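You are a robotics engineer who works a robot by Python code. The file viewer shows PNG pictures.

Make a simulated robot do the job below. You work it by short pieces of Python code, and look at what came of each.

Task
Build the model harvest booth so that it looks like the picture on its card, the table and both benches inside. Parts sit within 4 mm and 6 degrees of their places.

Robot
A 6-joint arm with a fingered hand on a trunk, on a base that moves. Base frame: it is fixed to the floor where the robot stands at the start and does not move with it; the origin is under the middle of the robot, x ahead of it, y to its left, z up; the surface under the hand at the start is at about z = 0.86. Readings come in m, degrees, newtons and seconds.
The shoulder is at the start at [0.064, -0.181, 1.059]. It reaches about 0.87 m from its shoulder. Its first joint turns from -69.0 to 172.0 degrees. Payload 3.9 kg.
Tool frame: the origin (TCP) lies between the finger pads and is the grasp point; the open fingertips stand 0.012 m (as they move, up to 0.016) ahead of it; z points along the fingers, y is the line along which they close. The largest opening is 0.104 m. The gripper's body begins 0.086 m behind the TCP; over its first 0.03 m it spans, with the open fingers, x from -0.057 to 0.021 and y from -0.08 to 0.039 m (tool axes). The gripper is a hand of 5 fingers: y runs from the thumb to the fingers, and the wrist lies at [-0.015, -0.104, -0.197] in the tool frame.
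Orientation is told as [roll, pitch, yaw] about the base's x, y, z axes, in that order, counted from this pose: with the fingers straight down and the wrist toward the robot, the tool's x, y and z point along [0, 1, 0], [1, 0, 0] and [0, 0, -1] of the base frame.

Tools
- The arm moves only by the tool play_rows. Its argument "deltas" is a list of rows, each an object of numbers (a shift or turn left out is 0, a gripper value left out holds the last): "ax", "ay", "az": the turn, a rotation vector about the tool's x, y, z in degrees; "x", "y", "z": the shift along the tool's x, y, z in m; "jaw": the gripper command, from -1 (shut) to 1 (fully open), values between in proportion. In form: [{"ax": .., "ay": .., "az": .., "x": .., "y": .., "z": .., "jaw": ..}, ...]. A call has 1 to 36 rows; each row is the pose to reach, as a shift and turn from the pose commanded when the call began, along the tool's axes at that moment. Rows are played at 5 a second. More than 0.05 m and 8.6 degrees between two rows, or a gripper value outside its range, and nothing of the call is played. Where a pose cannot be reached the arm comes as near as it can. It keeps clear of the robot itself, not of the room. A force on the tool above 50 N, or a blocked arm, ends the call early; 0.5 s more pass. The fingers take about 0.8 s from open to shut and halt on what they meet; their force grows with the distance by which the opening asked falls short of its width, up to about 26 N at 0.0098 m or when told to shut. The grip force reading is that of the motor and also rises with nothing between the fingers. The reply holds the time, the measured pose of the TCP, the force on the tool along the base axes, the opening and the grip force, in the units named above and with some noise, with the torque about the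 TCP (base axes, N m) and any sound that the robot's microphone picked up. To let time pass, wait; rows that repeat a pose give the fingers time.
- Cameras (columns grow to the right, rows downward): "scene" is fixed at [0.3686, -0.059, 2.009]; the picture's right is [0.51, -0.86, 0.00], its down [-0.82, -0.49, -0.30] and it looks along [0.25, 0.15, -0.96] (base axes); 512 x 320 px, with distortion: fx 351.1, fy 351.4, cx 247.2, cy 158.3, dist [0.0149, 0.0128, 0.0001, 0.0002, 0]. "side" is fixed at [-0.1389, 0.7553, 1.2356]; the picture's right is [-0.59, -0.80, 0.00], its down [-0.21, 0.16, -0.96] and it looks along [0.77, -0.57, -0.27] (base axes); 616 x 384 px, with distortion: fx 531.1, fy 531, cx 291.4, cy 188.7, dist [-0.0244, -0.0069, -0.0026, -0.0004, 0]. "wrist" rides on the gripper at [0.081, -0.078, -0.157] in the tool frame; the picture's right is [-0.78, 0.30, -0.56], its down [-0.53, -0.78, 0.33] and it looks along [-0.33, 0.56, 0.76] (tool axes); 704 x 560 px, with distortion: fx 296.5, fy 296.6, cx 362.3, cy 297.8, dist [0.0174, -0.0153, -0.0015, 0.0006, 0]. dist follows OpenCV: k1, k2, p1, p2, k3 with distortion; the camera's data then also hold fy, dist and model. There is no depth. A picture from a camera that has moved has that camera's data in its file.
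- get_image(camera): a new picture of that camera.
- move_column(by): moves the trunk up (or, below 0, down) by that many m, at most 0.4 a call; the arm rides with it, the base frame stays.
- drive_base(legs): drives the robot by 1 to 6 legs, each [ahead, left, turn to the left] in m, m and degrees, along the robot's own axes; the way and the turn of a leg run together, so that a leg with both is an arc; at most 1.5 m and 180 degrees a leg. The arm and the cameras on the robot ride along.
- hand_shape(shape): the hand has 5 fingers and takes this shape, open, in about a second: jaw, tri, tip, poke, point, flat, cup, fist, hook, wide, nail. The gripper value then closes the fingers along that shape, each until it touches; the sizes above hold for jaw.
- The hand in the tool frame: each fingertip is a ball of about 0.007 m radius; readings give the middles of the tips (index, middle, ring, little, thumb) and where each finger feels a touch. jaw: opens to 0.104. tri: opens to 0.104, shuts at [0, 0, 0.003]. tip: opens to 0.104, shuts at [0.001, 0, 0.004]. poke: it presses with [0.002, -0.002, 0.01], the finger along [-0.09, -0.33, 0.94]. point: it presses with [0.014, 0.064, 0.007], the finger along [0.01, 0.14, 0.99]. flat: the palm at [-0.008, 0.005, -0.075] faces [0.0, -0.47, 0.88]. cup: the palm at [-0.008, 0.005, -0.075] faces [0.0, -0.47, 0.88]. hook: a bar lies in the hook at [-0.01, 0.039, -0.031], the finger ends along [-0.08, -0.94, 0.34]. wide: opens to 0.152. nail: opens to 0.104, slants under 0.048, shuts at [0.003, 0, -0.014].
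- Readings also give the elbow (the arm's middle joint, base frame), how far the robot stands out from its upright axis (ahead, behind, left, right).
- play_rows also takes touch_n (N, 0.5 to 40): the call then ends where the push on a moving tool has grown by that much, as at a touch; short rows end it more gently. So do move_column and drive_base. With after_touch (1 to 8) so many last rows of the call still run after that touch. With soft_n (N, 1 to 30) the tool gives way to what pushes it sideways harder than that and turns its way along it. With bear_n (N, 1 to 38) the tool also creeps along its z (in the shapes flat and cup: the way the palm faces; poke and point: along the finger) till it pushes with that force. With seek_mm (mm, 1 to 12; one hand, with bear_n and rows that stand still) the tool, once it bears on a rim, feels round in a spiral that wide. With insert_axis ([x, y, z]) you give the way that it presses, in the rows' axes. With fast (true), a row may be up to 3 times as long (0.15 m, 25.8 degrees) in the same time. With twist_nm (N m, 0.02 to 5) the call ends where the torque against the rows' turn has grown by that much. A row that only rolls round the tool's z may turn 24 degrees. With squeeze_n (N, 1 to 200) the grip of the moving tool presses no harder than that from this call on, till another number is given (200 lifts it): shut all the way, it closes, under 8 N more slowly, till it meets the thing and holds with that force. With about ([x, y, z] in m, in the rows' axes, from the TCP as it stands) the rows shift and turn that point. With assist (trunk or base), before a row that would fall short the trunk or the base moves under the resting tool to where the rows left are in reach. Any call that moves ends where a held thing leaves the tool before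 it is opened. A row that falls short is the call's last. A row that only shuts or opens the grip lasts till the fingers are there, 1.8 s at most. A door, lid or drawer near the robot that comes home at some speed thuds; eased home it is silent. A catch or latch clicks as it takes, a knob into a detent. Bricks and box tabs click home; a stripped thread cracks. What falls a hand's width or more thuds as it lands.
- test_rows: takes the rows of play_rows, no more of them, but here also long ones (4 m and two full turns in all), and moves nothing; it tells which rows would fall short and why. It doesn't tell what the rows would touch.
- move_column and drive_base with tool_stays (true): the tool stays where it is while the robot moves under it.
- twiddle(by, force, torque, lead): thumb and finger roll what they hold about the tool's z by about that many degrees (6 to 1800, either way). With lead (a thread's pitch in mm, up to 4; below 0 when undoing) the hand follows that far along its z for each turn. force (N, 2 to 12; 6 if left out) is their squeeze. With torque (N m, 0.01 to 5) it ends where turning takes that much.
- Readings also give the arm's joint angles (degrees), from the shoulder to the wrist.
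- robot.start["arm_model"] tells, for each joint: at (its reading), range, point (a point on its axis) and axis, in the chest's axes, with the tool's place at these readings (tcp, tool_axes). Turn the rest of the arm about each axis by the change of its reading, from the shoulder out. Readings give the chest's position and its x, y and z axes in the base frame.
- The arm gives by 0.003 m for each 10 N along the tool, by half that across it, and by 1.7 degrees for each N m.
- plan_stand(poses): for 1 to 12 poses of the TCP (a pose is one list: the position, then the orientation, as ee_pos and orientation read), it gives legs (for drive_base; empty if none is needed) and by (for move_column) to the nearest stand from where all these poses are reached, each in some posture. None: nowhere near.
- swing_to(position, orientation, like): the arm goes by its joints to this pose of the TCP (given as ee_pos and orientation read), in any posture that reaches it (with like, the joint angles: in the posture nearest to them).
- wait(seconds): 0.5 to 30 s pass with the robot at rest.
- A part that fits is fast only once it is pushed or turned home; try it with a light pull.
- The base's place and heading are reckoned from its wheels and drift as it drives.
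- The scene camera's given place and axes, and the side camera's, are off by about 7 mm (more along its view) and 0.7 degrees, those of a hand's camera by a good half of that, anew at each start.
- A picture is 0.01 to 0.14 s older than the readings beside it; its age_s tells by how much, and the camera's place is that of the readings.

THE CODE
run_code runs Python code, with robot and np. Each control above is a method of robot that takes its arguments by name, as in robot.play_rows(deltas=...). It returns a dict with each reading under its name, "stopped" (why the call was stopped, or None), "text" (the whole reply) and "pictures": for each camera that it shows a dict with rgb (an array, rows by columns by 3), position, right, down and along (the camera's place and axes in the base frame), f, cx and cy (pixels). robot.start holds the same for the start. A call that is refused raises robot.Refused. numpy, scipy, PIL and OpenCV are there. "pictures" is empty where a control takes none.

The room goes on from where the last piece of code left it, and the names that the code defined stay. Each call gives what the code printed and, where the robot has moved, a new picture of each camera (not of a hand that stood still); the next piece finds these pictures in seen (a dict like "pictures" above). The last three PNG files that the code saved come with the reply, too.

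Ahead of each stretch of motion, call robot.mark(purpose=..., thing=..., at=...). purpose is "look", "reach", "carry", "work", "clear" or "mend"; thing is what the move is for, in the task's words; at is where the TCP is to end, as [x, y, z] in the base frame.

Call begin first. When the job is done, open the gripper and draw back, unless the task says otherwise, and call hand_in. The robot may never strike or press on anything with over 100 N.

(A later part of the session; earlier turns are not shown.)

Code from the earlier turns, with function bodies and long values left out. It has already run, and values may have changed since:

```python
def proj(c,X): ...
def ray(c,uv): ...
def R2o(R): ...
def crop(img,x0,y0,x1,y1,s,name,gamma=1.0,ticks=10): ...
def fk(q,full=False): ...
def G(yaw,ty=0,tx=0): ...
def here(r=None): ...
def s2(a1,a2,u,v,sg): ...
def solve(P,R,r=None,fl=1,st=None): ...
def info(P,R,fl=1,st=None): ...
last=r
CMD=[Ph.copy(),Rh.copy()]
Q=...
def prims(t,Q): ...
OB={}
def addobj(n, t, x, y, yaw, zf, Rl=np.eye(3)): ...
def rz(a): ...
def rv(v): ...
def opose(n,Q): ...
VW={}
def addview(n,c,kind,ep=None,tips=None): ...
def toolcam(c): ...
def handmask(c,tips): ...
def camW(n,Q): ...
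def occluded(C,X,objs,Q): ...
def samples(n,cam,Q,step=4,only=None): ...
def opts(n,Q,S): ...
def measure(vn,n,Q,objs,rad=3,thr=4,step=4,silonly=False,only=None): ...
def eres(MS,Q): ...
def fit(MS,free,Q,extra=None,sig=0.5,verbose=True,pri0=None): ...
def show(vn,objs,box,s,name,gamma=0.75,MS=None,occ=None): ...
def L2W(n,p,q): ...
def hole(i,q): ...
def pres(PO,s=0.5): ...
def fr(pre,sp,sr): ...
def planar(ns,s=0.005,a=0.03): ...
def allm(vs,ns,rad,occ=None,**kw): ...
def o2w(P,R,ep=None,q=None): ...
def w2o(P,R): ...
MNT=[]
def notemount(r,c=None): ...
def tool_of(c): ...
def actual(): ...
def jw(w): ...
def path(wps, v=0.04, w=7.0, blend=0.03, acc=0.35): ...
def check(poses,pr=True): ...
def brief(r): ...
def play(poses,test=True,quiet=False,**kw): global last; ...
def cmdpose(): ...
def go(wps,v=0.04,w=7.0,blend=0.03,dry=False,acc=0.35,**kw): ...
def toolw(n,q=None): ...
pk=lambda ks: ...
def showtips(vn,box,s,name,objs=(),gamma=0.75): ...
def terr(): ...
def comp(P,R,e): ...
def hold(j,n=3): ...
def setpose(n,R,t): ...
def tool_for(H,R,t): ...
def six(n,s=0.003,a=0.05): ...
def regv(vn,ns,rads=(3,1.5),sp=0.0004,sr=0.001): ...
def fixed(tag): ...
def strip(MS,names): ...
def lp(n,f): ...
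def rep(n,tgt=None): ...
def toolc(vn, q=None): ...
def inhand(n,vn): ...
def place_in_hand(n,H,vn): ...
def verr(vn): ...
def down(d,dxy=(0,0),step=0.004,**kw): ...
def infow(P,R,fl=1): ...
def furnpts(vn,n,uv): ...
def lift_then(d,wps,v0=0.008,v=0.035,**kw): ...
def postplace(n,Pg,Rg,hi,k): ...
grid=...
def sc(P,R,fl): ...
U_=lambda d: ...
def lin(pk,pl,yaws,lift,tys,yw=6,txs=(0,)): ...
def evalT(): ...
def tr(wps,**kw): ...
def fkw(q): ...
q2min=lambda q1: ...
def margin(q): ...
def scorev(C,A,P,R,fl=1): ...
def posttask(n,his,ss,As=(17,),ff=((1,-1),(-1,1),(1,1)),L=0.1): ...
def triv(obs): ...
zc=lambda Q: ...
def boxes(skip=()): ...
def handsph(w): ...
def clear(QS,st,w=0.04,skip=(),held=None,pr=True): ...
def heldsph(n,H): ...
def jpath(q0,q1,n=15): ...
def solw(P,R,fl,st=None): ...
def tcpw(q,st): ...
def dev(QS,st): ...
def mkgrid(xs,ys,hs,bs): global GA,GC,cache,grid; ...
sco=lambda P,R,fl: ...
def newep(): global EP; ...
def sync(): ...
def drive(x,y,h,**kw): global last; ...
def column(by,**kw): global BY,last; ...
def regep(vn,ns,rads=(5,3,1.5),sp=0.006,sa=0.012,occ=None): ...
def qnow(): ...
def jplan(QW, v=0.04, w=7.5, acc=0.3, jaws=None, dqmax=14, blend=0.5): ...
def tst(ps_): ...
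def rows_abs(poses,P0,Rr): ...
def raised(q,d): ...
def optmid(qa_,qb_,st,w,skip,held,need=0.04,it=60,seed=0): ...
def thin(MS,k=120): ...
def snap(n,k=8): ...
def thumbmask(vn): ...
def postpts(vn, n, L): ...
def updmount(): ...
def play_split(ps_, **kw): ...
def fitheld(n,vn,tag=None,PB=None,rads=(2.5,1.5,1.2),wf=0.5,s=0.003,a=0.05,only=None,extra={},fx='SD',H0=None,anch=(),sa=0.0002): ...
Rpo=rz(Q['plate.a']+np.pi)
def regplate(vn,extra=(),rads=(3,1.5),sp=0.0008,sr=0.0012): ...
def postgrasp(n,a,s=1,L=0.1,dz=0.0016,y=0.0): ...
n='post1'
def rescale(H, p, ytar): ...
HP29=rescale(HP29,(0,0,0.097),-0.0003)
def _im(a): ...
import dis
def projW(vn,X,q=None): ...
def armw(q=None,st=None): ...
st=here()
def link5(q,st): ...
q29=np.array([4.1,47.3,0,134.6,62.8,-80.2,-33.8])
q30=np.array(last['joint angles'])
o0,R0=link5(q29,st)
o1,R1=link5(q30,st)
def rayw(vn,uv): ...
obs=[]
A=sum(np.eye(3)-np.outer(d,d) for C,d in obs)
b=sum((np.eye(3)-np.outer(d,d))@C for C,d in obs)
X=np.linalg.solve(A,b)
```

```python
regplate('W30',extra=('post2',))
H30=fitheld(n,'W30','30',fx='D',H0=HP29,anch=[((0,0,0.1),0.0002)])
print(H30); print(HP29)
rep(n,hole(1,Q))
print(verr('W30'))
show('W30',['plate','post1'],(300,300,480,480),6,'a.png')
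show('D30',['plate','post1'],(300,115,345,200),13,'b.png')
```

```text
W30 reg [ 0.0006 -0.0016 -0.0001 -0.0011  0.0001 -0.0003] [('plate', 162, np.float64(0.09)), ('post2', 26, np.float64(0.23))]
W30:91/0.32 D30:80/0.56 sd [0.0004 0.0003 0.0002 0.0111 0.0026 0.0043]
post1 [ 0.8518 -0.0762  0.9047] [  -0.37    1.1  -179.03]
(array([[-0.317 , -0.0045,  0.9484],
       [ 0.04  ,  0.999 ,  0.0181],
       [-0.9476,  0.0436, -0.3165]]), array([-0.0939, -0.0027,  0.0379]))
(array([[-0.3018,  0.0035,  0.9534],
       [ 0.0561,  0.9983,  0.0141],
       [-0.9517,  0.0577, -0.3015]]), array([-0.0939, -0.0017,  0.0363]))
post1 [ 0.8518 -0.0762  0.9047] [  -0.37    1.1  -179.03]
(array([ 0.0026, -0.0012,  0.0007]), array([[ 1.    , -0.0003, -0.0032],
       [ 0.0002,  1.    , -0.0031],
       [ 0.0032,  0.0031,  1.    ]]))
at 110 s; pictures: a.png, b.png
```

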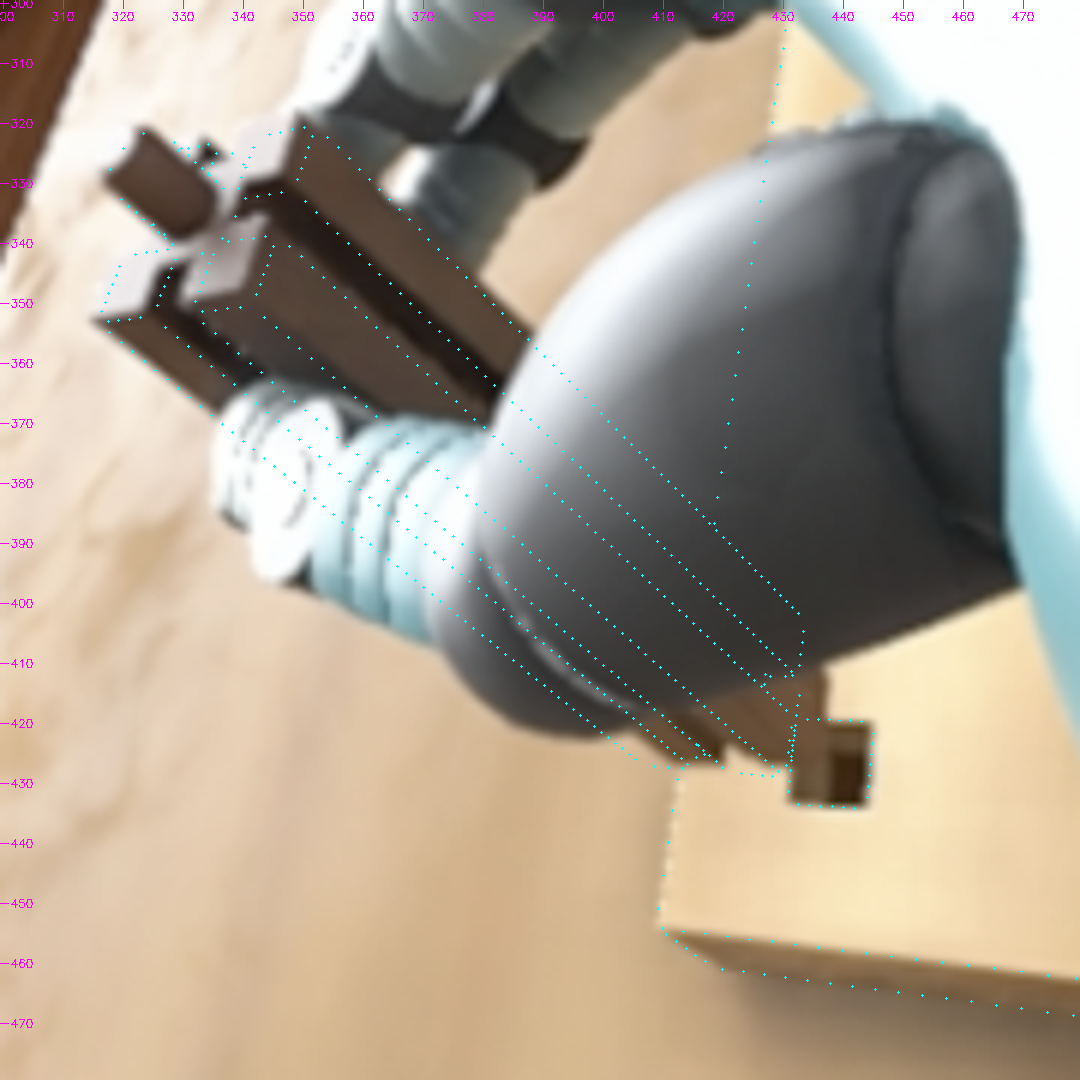

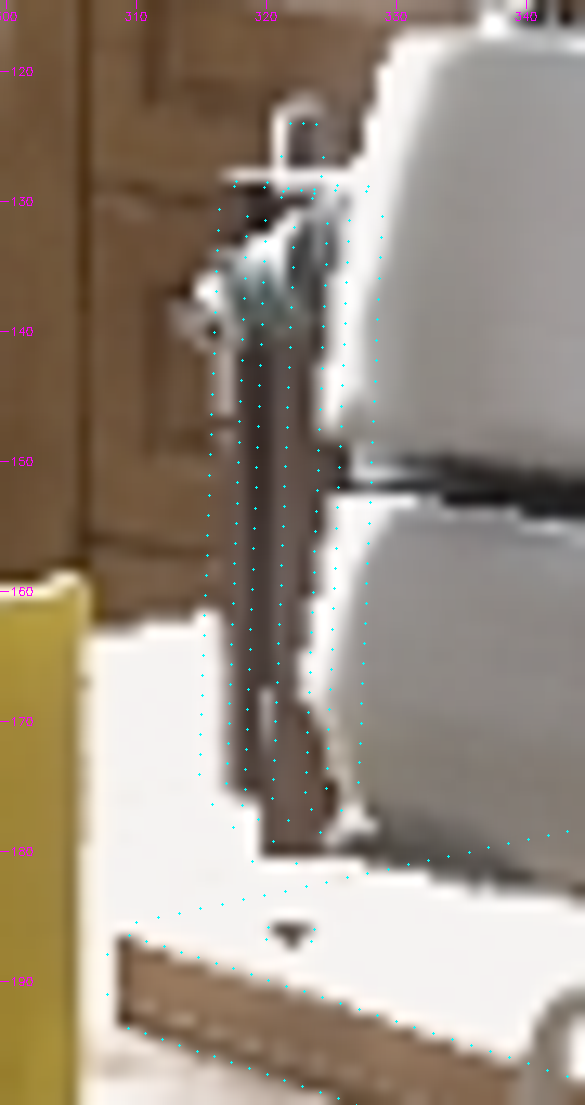

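```python
for k in ['prims']:
    pr=prims('post',Q)
    for x in pr: print(x)
place_in_hand(n,HP29,'W30'); rep(n)
show('W30',['plate','post1'],(395,395,455,445),18,'a.png',gamma=0.6)
H30=fitheld(n,'W30',None,H0=HP29,anch=[((0,0,0.1),0.0002)],rads=(1.5,1.2,1.0))
print(H30)
show('W30',['plate','post1'],(395,395,455,445),18,'b.png',gamma=0.6)
show('W30',['plate','post1'],(310,310,395,380),13,'c.png',gamma=0.6)
print(hole(1,Q))
```

```text
('box', (0.006768950718222951, 0.006768950718222951, 0.05999899212337552), (0.004095784398944431, 0.004095784398944431, 0.05999899212337552))
('box', (0.006768950718222951, -0.006768950718222951, 0.05999899212337552), (0.004095784398944431, 0.004095784398944431, 0.05999899212337552))
('box', (-0.006768950718222951, 0.006768950718222951, 0.05999899212337552), (0.004095784398944431, 0.004095784398944431, 0.05999899212337552))
('box', (-0.006768950718222951, -0.006768950718222951, 0.05999899212337552), (0.004095784398944431, 0.004095784398944431, 0.05999899212337552))
('occ', (0, 0, 0.05999899212337552), (0.004864735117167382, 0.004864735117167382, 0.05999899212337552))
('box', (0, 0, -0.005312262421376739), (0.005991108755405165, 0.005991108755405165, 0.005312262421376739))
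('cylz', (0, 0, 0.12565926693935228), (0.0038974435157340137, 0.0038974435157340137, 0.005661282692601233))
post1 [ 0.8503 -0.0772  0.9052] [  -0.17    0.19 -178.12]
W30:108/0.20 sd [0.0002 0.0001 0.0002 0.0084 0.0014 0.0022]
post1 [ 0.8472 -0.077   0.9056] [  -0.36   -1.74 -178.02]
(array([[-0.2695,  0.0008,  0.963 ],
       [ 0.0582,  0.9982,  0.0155],
       [-0.9612,  0.0603, -0.2691]]), array([-0.0945, -0.0018,  0.0332]))
[ 0.8474 -0.0763  0.8795]
at 110 s; pictures: a.png, b.png, c.png
```

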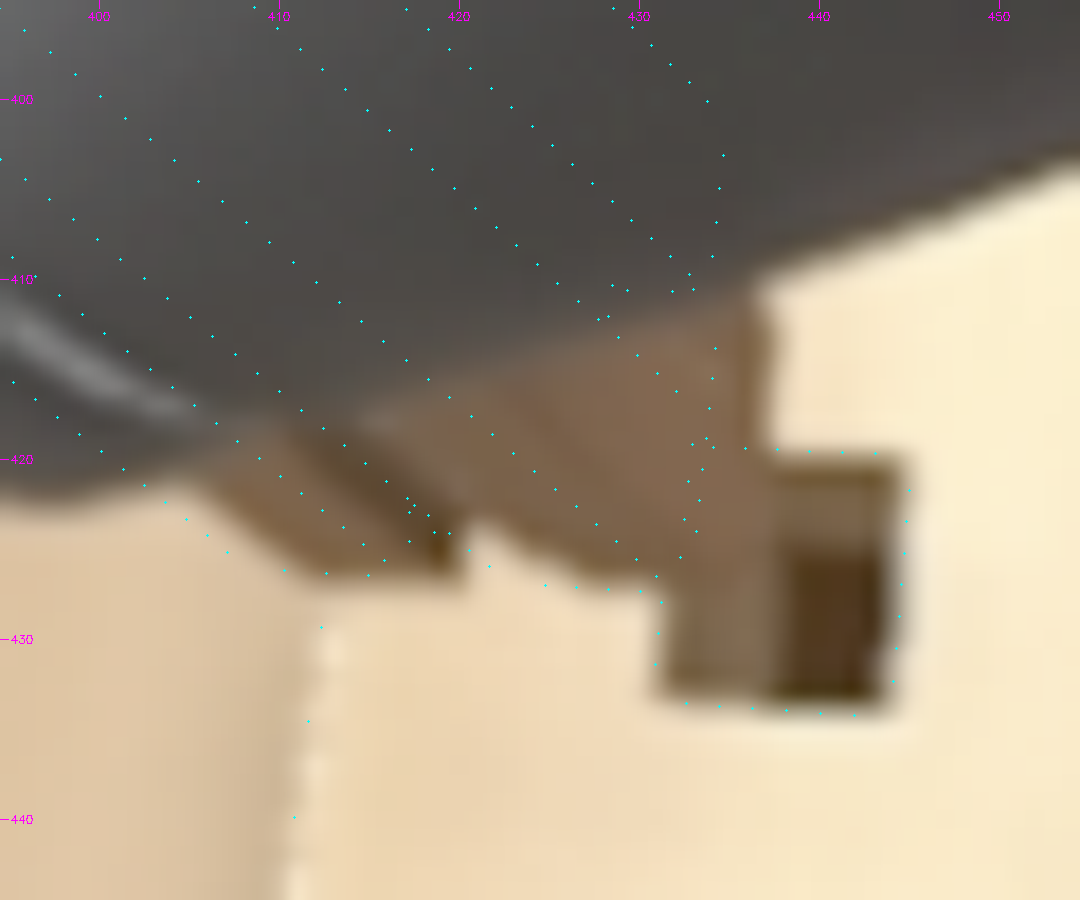

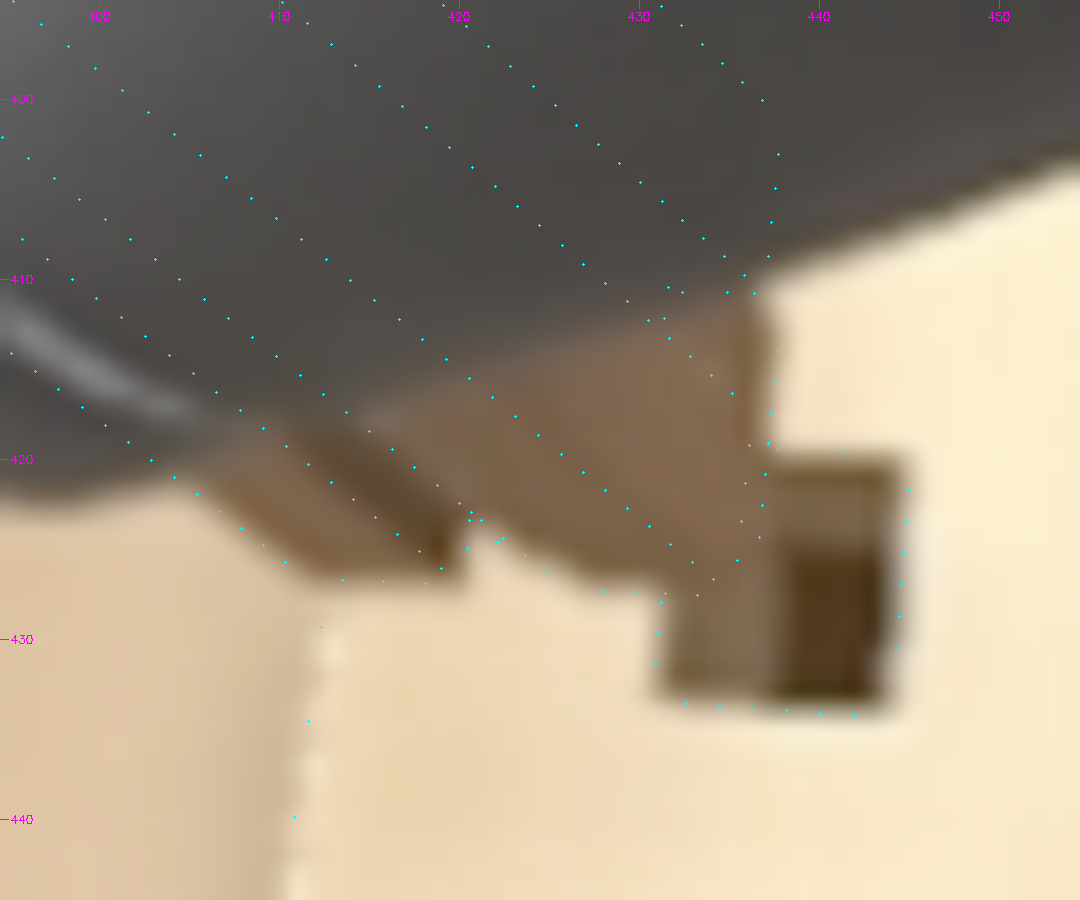

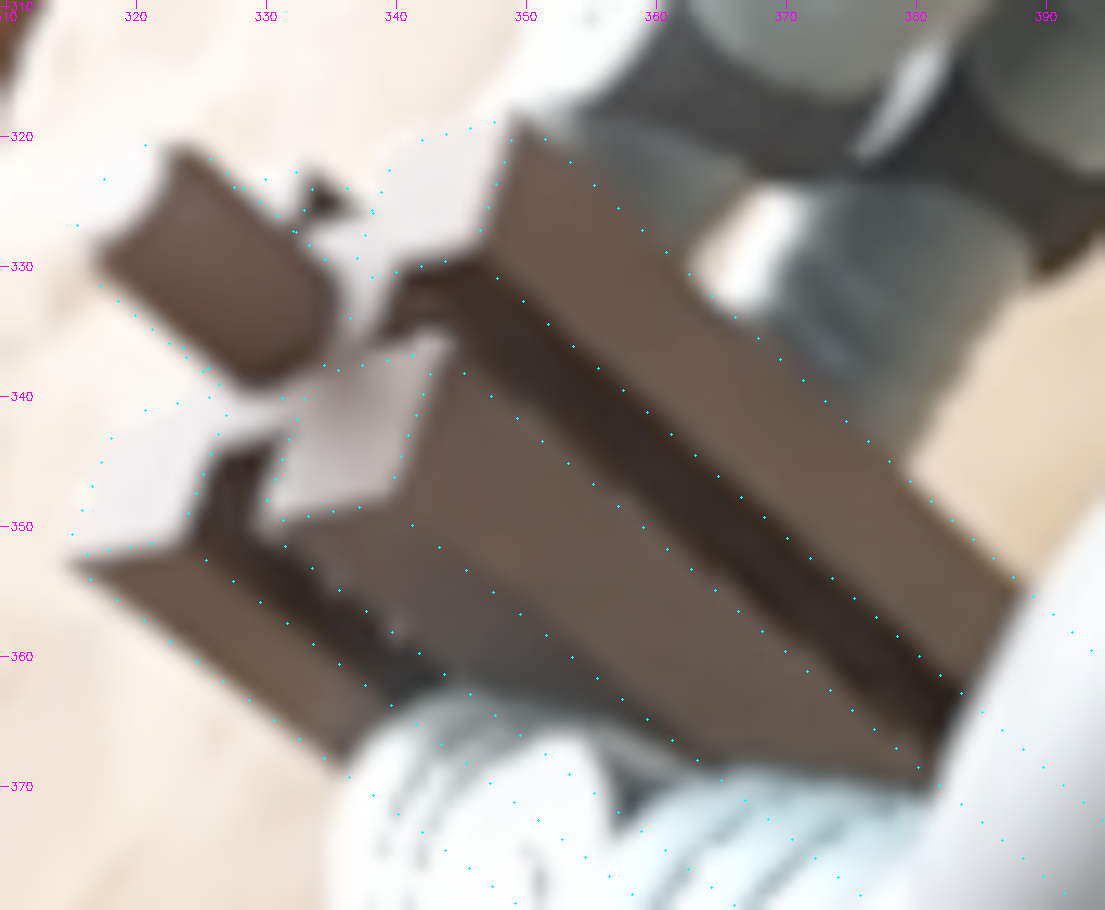

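```python
HP=H30
e=verr('W30')
Pt,Rt=tool_for(HP,Rpo,hole(1,Q)+U_(0.0138))
Pc,Rc=comp(Pt,Rt,e)
print(Pt,Pc,R2o(Rc))
robot.mark(purpose="carry",thing="post",at=[float(v) for v in w2o(Pc-U_(0.0138),Rc)[0]])
r=go([(Pc,Rc,-1)],v=0.006,w=1.5)
snap('W31'); fixed('31')
place_in_hand(n,HP,'W31'); thumbmask('W31')
regplate('W31',extra=('post2',))
place_in_hand(n,HP,'W31')
H31=fitheld(n,'W31',None,H0=HP,anch=[((0,0,0.1),0.0002)],rads=(1.5,1.2,1.0))
print(H31, hole(1,Q), L2W(n,(0,0,-0.0106),Q)-hole(1,Q))
show('W31',['plate','post1'],(395,395,455,445),18,'a.png',gamma=0.6)
show('D31',['plate','post1'],(300,115,345,200),12,'b.png')
```

```text
[ 0.8408 -0.0763  0.9932] [ 0.8383 -0.0751  0.9925] [58.6015 -3.7638  5.5791]
rows 5 margin 7 slack 0.036 elbow z 1.012 max dq 2 err 0.0000 end q [ 37.  21.   0.  50. -61. -57. 165.]
{'stopped': None, 'clock': 110.8, 'ee_pos': [0.8399, -0.0884, 0.9932], 'orientation': [74.2, -1.1, -92.0], 'ft_force': [0.0, -0.5, 0.6], 'torque': [-0.02, 0.01, 0.02], 'gripper_width': 0.0142, 'grasp_force': 12.5}
fingertips: [[0.009, 0.014, 0.0056], [-0.0078, 0.0147, 0.0042], [-0.0254, -0.0039, -0.0665], [-0.0372, -0.0049, -0.0713], [0.001, -0.0163, 0.0029]]
touch: [[0.0081, 0.0098, 0.0049], [-0.0078, 0.0099, 0.004], -, -, [0.0009, -0.0116, 0.0038]]
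joints allow a turn about the tool's z of: [40.0, -100.0]
W31 reg [ 0.0011 -0.0013 -0.0006 -0.0002 -0.0003 -0.0014] [('plate', 159, np.float64(0.09)), ('post2', 30, np.float64(0.27))]
W31:124/0.24 sd [0.0003 0.0001 0.0001 0.0081 0.0015 0.0026]
post1 [ 0.847  -0.0762  0.8933] [   0.01   -0.34 -178.02]
(array([[-0.2679, -0.0011,  0.9635],
       [ 0.0591,  0.9981,  0.0176],
       [-0.9616,  0.0617, -0.2673]]), array([-0.0945, -0.002 ,  0.033 ])) [ 0.8474 -0.0763  0.8795] [-0.0005  0.0001  0.0032]
at 111 s; pictures: scene, wrist, side, a.png, b.png
```

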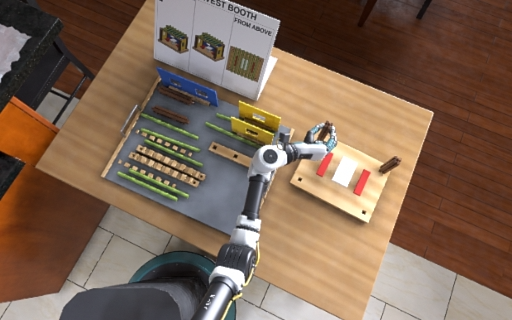

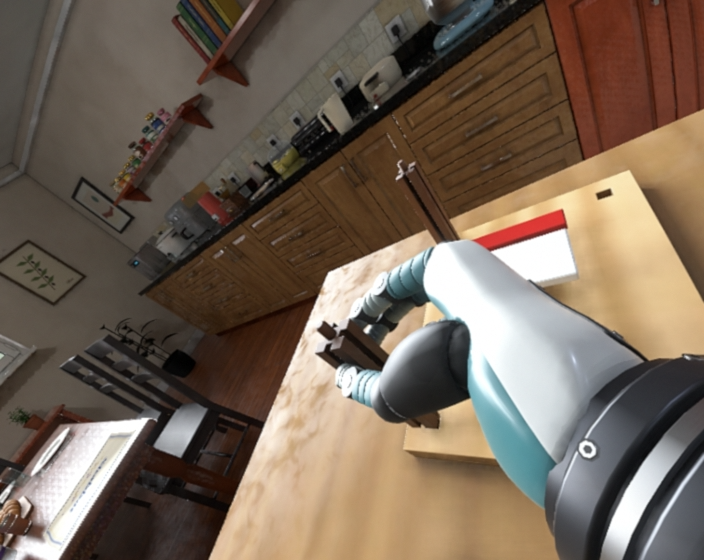

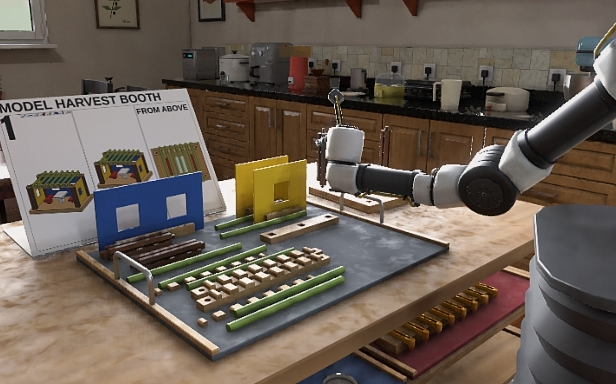

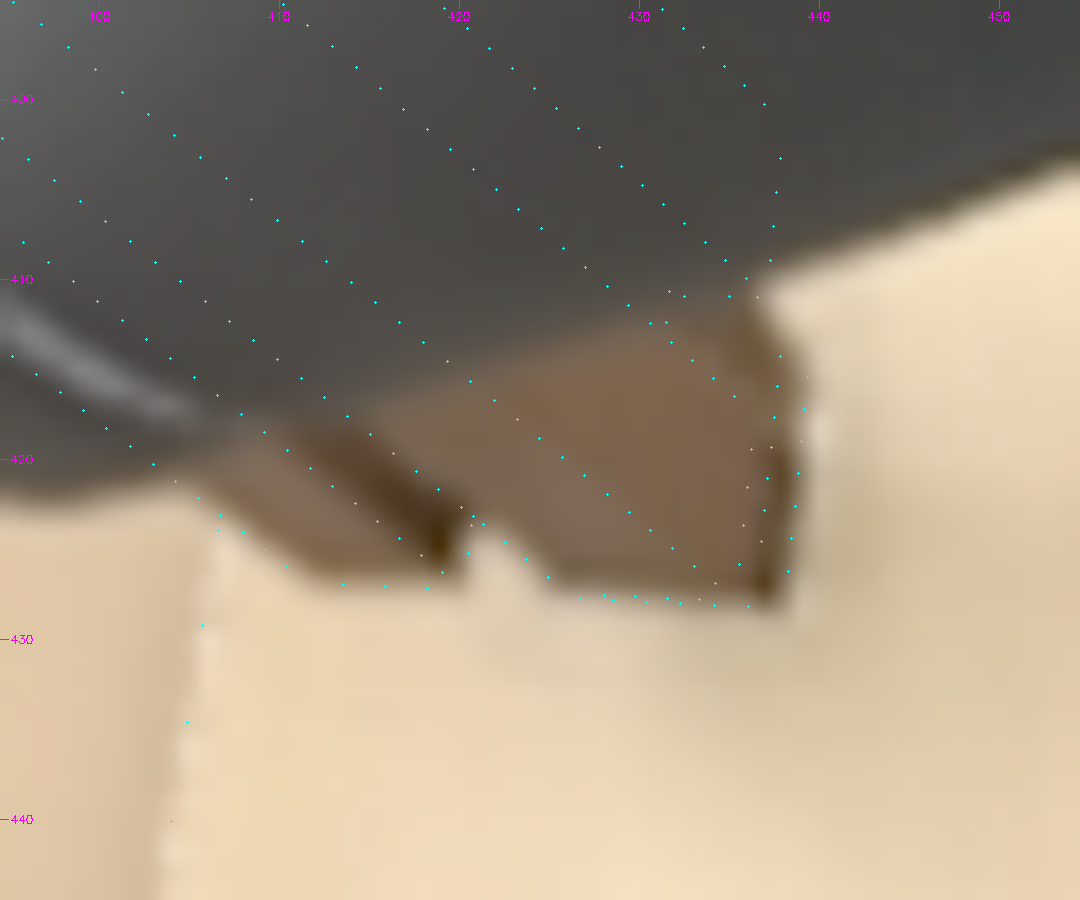

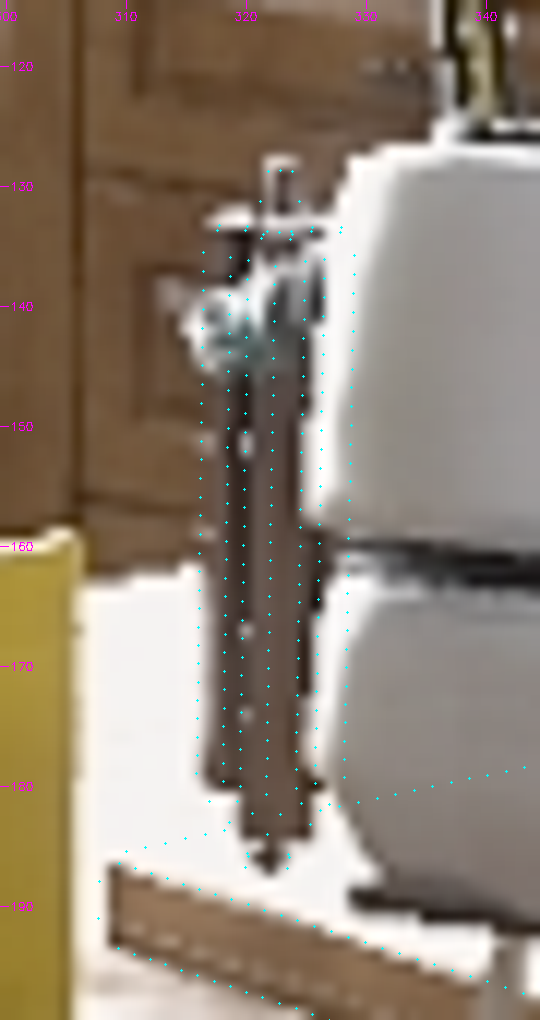

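```python
HP=H31
z0=last['ee_pos'][2]
r=down(0.0165,dxy=(0.0005,-0.0001),step=0.0025,touch_n=3.5)
print(last['stopped'], z0-last['ee_pos'][2], last['ft_force'])
snap('W32'); fixed('32')
place_in_hand(n,HP,'W32'); thumbmask('W32')
regplate('W32',extra=('post2',))
place_in_hand(n,HP,'W32')
H32=fitheld(n,'W32',None,H0=HP,anch=[((0,0,0.1),0.0002)],rads=(1.5,1.2,1.0))
print(H32, L2W(n,(0,0,0),Q)-hole(1,Q))
show('W32',['plate','post1'],(395,395,455,445),18,'a.png',gamma=0.6)
show('D32',['plate','post1'],(300,115,400,215),10,'b.png')
```

```text
{'stopped': None, 'clock': 112.6, 'ee_pos': [0.8411, -0.0874, 0.9779], 'orientation': [74.1, -1.1, -92.0], 'ft_force': [-1.0, -0.3, 2.0], 'torque': [-0.02, 0.0, -0.01], 'gripper_width': 0.0141, 'grasp_force': 12.6}
fingertips: [[0.009, 0.014, 0.0056], [-0.0078, 0.0147, 0.0042], [-0.0254, -0.0039, -0.0665], [-0.0372, -0.0049, -0.0713], [0.001, -0.0163, 0.0029]]
touch: [[0.01, 0.0087, 0.0043], [-0.0083, 0.0097, 0.0046], -, -, [0.001, -0.0119, 0.0025]]
joints allow a turn about the tool's z of: [30.0, -100.0]
None 0.01529999999999998 [-1.0, -0.3, 2.0]
W32 reg [ 0.0016 -0.0007 -0.0001 -0.0002 -0.0006 -0.0009] [('plate', 155, np.float64(0.1)), ('post2', 35, np.float64(0.26))]
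W32:111/0.21 sd [0.0012 0.0007 0.0002 0.0087 0.0062 0.0112]
post1 [ 0.8483 -0.0768  0.878 ] [   0.54    0.02 -177.88]
(array([[-0.2728,  0.009 ,  0.962 ],
       [ 0.0619,  0.9981,  0.0082],
       [-0.9601,  0.0618, -0.2729]]), array([-0.0942, -0.0011,  0.0337])) [ 0.0009 -0.0005 -0.0015]
at 113 s; pictures: scene, wrist, side, a.png, b.png
```

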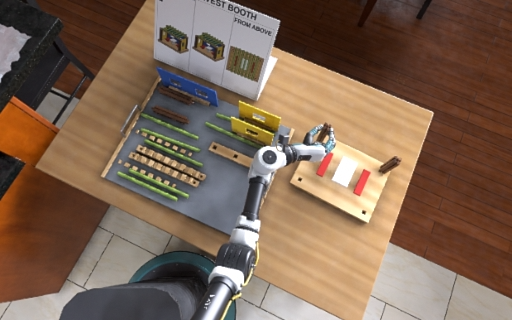

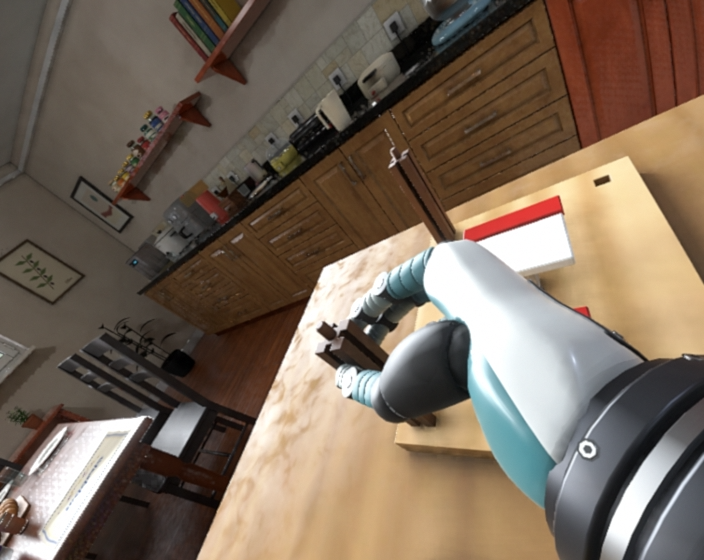

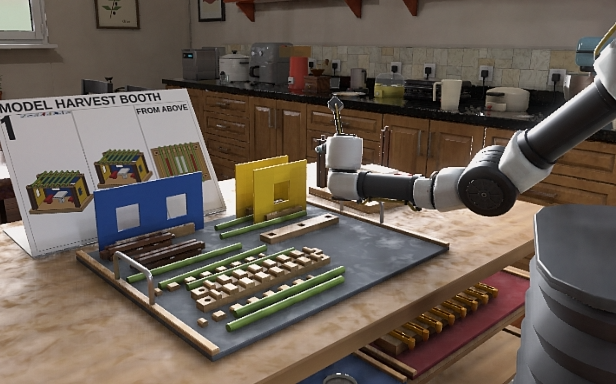

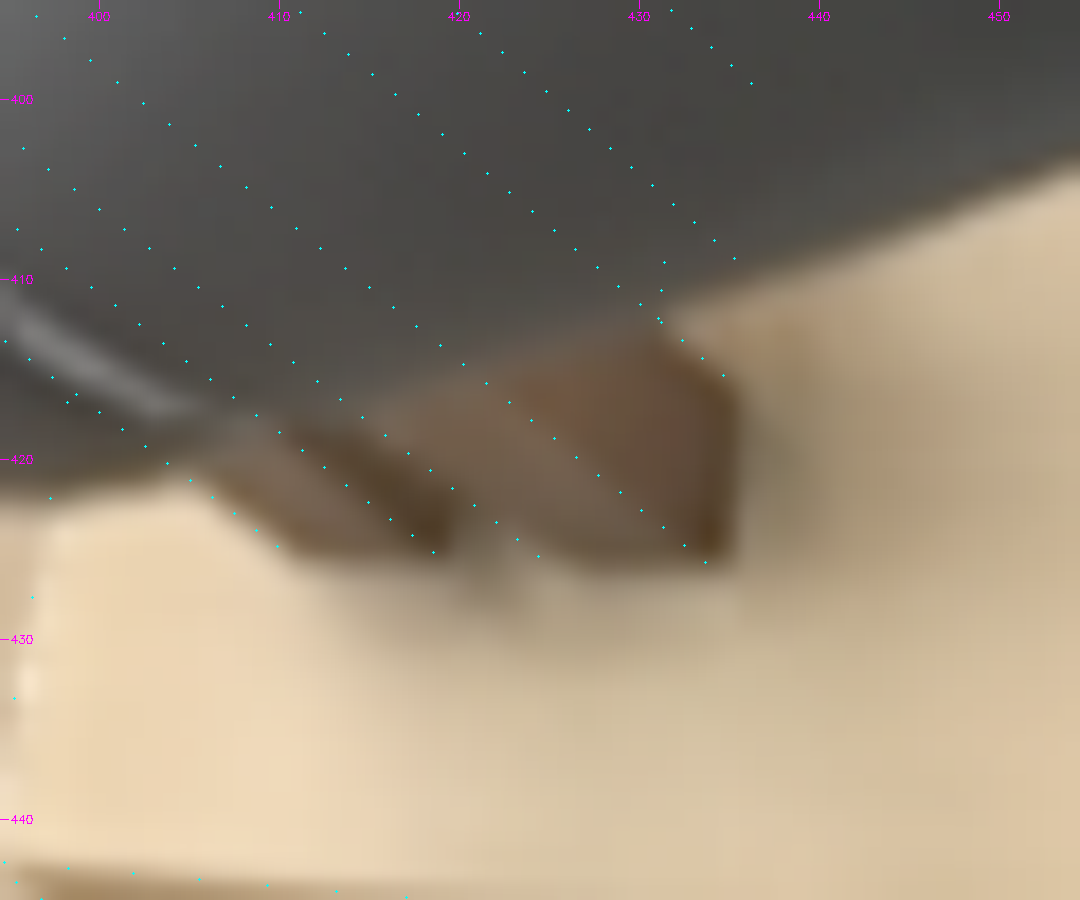

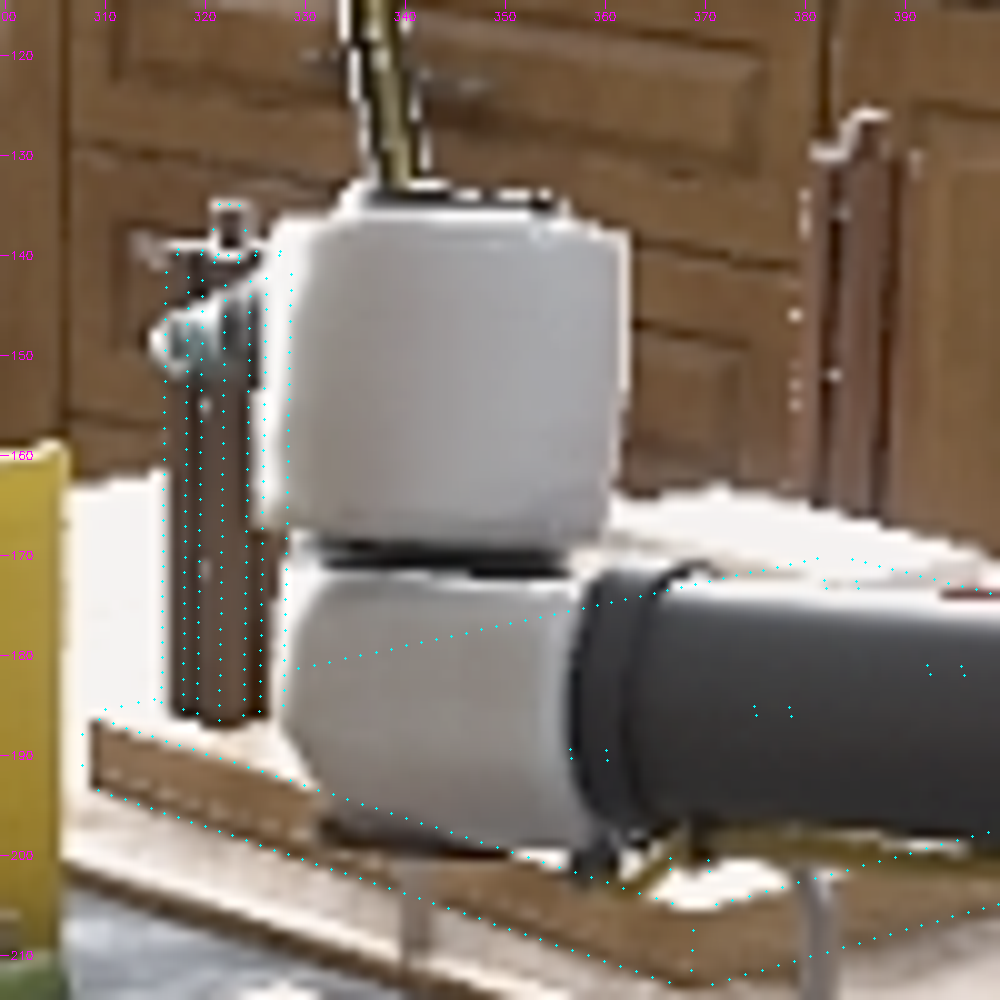

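```python
print({k:v for k,v in OB.items()})
for t in set(v['t'] if isinstance(v,dict) else v[0] for v in OB.values()):
    if t in ('blue','yellow','yel','beam','pole','wallB','wallY'): print(t,prims(t,Q))
for nm in ['blue','yelN','yelF','beam1','beam2','postA','postB','pole1']: rep(nm)
print(G(0,20,0), G(0,0,10), G(10))
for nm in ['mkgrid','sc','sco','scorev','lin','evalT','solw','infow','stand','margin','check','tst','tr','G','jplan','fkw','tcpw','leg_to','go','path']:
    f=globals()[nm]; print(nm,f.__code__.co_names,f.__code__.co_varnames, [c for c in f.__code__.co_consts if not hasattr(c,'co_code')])
```

```text
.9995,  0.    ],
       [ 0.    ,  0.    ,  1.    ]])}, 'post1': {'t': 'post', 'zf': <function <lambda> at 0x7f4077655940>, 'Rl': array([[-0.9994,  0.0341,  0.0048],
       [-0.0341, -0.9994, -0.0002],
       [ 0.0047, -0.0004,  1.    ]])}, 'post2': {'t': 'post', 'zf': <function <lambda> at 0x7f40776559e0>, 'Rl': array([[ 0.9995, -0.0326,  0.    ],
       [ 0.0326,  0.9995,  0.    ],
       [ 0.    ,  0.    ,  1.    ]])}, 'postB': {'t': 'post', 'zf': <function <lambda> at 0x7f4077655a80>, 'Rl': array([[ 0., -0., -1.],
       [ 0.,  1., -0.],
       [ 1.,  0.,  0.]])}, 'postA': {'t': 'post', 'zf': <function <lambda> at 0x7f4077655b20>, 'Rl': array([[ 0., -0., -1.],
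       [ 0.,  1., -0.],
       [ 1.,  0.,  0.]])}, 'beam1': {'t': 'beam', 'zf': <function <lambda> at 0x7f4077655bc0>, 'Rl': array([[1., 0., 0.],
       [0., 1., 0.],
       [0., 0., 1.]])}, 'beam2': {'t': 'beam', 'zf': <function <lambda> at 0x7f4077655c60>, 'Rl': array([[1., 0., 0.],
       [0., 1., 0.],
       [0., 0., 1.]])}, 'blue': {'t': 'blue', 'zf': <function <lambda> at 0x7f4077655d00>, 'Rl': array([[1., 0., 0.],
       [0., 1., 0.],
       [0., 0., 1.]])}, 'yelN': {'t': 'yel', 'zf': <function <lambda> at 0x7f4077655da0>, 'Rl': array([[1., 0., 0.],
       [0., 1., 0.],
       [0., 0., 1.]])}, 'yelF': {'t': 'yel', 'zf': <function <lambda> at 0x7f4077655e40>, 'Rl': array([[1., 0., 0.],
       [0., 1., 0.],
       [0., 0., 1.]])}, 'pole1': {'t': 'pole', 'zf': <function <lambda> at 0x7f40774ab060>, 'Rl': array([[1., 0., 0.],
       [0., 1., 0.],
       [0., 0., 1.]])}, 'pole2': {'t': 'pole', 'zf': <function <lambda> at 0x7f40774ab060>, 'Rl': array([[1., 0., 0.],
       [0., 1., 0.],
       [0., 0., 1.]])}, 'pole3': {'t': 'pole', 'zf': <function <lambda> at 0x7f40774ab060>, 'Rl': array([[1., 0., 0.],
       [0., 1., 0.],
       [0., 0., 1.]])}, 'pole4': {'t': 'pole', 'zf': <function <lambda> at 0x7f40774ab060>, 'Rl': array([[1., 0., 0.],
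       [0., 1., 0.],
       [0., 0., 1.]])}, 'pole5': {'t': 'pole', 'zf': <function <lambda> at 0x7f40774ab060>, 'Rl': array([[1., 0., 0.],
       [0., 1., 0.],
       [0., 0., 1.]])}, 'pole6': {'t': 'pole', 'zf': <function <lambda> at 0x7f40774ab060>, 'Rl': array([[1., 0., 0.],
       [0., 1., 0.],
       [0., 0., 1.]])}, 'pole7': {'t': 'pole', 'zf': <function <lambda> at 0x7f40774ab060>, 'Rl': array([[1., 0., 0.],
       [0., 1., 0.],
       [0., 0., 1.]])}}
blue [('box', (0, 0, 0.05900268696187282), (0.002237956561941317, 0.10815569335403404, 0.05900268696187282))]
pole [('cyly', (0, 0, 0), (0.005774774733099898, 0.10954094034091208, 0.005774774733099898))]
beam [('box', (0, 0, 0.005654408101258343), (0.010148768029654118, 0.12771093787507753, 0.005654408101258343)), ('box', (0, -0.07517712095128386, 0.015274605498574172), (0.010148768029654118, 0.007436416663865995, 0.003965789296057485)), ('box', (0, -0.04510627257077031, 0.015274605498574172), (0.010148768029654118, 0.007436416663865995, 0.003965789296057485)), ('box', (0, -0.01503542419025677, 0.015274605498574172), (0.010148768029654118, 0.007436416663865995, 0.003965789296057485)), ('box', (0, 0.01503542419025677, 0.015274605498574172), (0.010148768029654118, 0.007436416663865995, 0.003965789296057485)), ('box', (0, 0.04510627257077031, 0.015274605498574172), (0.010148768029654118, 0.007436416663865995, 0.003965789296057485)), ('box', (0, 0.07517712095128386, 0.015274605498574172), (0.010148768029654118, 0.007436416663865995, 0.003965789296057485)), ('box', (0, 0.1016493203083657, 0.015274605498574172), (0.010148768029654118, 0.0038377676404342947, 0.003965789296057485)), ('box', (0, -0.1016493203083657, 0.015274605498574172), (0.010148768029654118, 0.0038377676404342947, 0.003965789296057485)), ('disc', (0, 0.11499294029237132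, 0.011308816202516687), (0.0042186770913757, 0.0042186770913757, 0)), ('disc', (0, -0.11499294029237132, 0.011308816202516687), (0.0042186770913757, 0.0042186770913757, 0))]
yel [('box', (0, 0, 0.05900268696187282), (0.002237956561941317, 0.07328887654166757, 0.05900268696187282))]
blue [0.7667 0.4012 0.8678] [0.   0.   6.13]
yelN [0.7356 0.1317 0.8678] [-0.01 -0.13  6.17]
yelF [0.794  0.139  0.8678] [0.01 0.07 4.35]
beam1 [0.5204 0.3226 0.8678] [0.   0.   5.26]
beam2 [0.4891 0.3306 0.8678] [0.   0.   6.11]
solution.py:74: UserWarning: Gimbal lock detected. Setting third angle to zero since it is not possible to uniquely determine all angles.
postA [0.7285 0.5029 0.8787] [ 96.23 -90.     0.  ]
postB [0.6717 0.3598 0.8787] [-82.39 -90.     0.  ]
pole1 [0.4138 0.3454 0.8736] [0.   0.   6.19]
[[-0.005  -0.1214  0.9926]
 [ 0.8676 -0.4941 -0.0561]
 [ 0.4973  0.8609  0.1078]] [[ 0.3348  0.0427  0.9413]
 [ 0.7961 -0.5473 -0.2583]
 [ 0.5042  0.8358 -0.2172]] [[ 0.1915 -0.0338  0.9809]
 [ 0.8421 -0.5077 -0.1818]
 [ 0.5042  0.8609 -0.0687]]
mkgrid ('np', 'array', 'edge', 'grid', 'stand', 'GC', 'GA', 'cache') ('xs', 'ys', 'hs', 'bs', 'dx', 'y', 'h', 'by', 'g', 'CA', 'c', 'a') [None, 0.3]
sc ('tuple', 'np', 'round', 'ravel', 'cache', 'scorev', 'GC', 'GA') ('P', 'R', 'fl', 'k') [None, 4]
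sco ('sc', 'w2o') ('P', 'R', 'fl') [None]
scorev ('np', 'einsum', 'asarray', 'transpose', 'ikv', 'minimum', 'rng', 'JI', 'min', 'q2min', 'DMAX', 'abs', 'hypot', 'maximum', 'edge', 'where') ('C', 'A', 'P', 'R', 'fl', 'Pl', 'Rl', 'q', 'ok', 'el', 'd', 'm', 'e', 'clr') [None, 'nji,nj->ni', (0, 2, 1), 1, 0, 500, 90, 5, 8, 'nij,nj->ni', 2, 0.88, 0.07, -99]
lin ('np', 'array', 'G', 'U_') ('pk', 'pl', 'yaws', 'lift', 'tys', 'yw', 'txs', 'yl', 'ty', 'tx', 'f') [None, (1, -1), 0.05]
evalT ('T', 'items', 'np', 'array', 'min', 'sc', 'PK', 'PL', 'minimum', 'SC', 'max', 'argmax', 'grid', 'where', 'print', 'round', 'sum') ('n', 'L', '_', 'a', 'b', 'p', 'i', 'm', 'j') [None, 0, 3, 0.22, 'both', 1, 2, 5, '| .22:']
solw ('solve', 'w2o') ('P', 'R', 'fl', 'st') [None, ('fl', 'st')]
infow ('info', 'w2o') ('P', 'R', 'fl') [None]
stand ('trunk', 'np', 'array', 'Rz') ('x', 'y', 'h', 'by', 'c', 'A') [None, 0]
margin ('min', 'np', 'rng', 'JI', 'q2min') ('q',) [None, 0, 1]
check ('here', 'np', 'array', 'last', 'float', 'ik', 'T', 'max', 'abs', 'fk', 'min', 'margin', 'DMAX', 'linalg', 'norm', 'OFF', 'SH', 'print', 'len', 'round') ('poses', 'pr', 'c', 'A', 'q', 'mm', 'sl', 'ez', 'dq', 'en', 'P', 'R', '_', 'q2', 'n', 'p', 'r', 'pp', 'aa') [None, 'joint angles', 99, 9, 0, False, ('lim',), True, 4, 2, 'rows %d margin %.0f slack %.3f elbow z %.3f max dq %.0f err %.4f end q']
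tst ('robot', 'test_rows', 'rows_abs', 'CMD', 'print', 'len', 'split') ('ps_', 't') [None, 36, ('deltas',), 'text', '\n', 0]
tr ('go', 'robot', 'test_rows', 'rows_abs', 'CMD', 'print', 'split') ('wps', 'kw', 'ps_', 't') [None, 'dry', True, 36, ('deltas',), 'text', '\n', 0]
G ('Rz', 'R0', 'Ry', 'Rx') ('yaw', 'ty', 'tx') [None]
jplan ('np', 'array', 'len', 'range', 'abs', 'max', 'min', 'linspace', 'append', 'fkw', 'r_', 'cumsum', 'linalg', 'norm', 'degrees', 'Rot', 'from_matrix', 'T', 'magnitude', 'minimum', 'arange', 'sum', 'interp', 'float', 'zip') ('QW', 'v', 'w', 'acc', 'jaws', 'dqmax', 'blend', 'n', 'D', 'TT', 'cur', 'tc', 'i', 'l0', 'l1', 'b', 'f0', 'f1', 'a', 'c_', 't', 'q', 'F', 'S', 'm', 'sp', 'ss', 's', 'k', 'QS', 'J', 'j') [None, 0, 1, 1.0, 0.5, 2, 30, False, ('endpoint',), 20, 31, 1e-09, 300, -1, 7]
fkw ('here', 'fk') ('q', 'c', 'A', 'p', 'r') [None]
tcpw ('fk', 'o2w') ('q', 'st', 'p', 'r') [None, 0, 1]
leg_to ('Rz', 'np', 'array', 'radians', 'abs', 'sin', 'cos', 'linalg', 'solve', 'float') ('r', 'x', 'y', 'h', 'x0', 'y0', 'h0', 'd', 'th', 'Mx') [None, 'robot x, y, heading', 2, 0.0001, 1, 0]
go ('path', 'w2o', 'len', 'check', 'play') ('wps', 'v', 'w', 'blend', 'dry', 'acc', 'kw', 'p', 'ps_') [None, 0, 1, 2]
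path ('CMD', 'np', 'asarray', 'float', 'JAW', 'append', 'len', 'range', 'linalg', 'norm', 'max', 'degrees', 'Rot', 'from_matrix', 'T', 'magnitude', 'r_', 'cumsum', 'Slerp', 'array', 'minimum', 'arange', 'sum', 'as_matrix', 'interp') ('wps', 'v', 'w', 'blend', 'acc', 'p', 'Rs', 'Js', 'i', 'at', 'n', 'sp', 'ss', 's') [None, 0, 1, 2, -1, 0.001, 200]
at 113 s; pictures: none, as the robot has not moved
```

```python
R0=np.array([[0.,1,0],[1,0,0],[0,0,-1]])
import builtins, types
def gl(code,acc):
    for ins in dis.get_instructions(code):
        if ins.opname in('LOAD_GLOBAL','LOAD_NAME','STORE_GLOBAL'): acc.add(ins.argval)
    for c_ in code.co_consts:
        if isinstance(c_,types.CodeType): gl(c_,acc)
    return acc
use={}
for k_,v_ in list(globals().items()):
    if isinstance(v_,types.FunctionType) and v_.__globals__ is globals():
        for g_ in gl(v_.__code__,set()):
            if not hasattr(builtins,g_): use.setdefault(g_,[]).append(k_)
for g_ in sorted(use):
    if not callable(globals().get(g_)): print(g_,type(globals().get(g_)).__name__,use[g_][:12])
print('o2R',use.get('o2R'),'R2o',use.get('R2o'))
print(R2o(CMD[1]),CMD[0],last['ee_pos'],last['orientation'])
```

```text
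BY float ['column']
CMD list ['path', 'play', 'terr', 'hold', 'verr', 'down', 'lift_then', 'tr', 'sync', 'qnow', 'tst', 'play_split']
CPT ndarray ['toolcam', 'tool_of', 'handsph', 'fitheld', 'rescale']
CRT ndarray ['toolcam', 'tool_of']
DMAX float64 ['scorev', 'info', 'check', '_sv']
EP int ['o2w', 'w2o', 'snap', 'newep']
GA ndarray ['sc', 'mkgrid']
GC ndarray ['sc', 'mkgrid']
Image module ['crop', 'topview', 'show', 'showtips']
JA ndarray ['fk', 'ika', 'ikv']
JAW list ['path', 'play', 'f']
JI list ['fk', 'ik', 'margin', 'scorev', '_sv']
JP ndarray ['fk', 'ika', 'ikv']
MNT list ['notemount']
OB dict ['addobj', 'opose', 'occluded', 'samples', 'opts', 'allm', 'showtips', 'setpose', 'boxes', 'heldsph']
OFF float ['ikv', 'info', 'check', 'clear']
O_ ndarray ['o2w', 'w2o']
PK dict ['evalT']
PL dict ['evalT']
Q dict ['pk', 'addobj', 'addview', 'show', 'allm', 'o2w', 'w2o', 'showtips', 'inhand', 'setpose', 'regv', 'rep']
R0 ndarray ['o2R', 'R2o', 'G']
SC dict ['evalT']
SH ndarray ['ika', 'ikv', 'info', 'check']
ST dict ['boxes']
T dict ['evalT']
TP0 ndarray ['fk']
TR0 ndarray ['fk', 'ika', 'ikv']
VW dict ['addview', 'camW', 'measure', 'allm', 'toolw', 'showtips', 'thumbmask', 'toolc', 'regep']
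W5 ndarray ['ikv']
WR ndarray ['ika']
WT ndarray ['ika', 'ikv']
cache dict ['sc', 'mkgrid']
cams dict ['res']
cv2 module ['crop', 'ray', 'topview', 'handmask', 'show', 'showtips', 'thumbmask']
dis module ['gl']
grid ndarray ['evalT', 'mkgrid']
hd list ['res']
hs list ['res']
hw list ['res']
last dict ['here', 'check', 'play', 'cmdpose', 'snap', 'drive', 'column', 'qnow']
names list ['res']
np module ['crop', 'avg', 'K', 'Rm', 'proj', 'ray', 'tri', 'topview', 'blob', 'holes', 'res', 'rod']
pts dict ['res']
qa ndarray ['fk', 'ika', 'ikv']
rng ndarray ['ik', 'margin', 'scorev', '_sv']
robot Robot ['avg', 'ps', 'actual', 'play', 'cmdpose', 'tr', 'drive', 'column', 'tst', 'play_split']
types module ['gl']
o2R ['notemount'] R2o None
[ 74.2125  -1.0705 -92.1147] [ 0.8395 -0.0871  0.976 ] [0.8411, -0.0874, 0.9779] [74.1, -1.1, -92.0]
at 113 s; pictures: none, as the robot has not moved
```

```python
del MNT[-2:]
setpose('post1',rz(Q['plate.a']),hole(1,Q))
pa=np.degrees(Q['plate.a'])
def wallgrasp(n,ty,tx=0,dep=0.016,yo=0.0,flipyaw=0):
    Ro,to=opose(n,Q); yaw=np.degrees(np.arctan2(Ro[1,0],Ro[0,0]))
    return to+Ro@np.array([0,yo,0.118-dep]), G(yaw+flipyaw,ty,tx)
def wallplace(i,j): return (hole(i,Q)+hole(j,Q))/2
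print(len(grid),grid[:3],grid[-3:])
stn=here()
for ty in (-10,0,10,20,30,40):
    Pg,Rg=wallgrasp('blue',ty); Pp_=wallplace(1,2)+U_(0.102); Rp_=G(pa,ty)
    print('ty',ty)
    for P_,R_ in [(Pg,Rg),(Pg+U_(0.06),Rg),(Pp_+U_(0.14),Rp_),(Pp_,Rp_)]:
        print('   ',infow(P_,R_,1))
```

```text
1716 [[ 0.0344  0.05   18.      0.12  ]
 [ 0.0344  0.05   18.      0.14  ]
 [ 0.0344  0.05   18.      0.16  ]] [[ 0.0004  0.2    42.      0.18  ]
 [ 0.0004  0.2    42.      0.2   ]
 [ 0.0004  0.2    42.      0.22  ]]
ty -10
    None
    None
    None
    None
ty 0
    None
    None
    None
    None
ty 10
    None
    None
    None
    None
ty 20
    None
    None
    None
    None
ty 30
    None
    None
    None
    None
ty 40
    None
    q [ 74.  -2.   0.  26.  15. -48.  35.] m 18 slack 0.006 elbow [0.39 0.13 1.17]
    None
    None
at 113 s; pictures: none, as the robot has not moved
```

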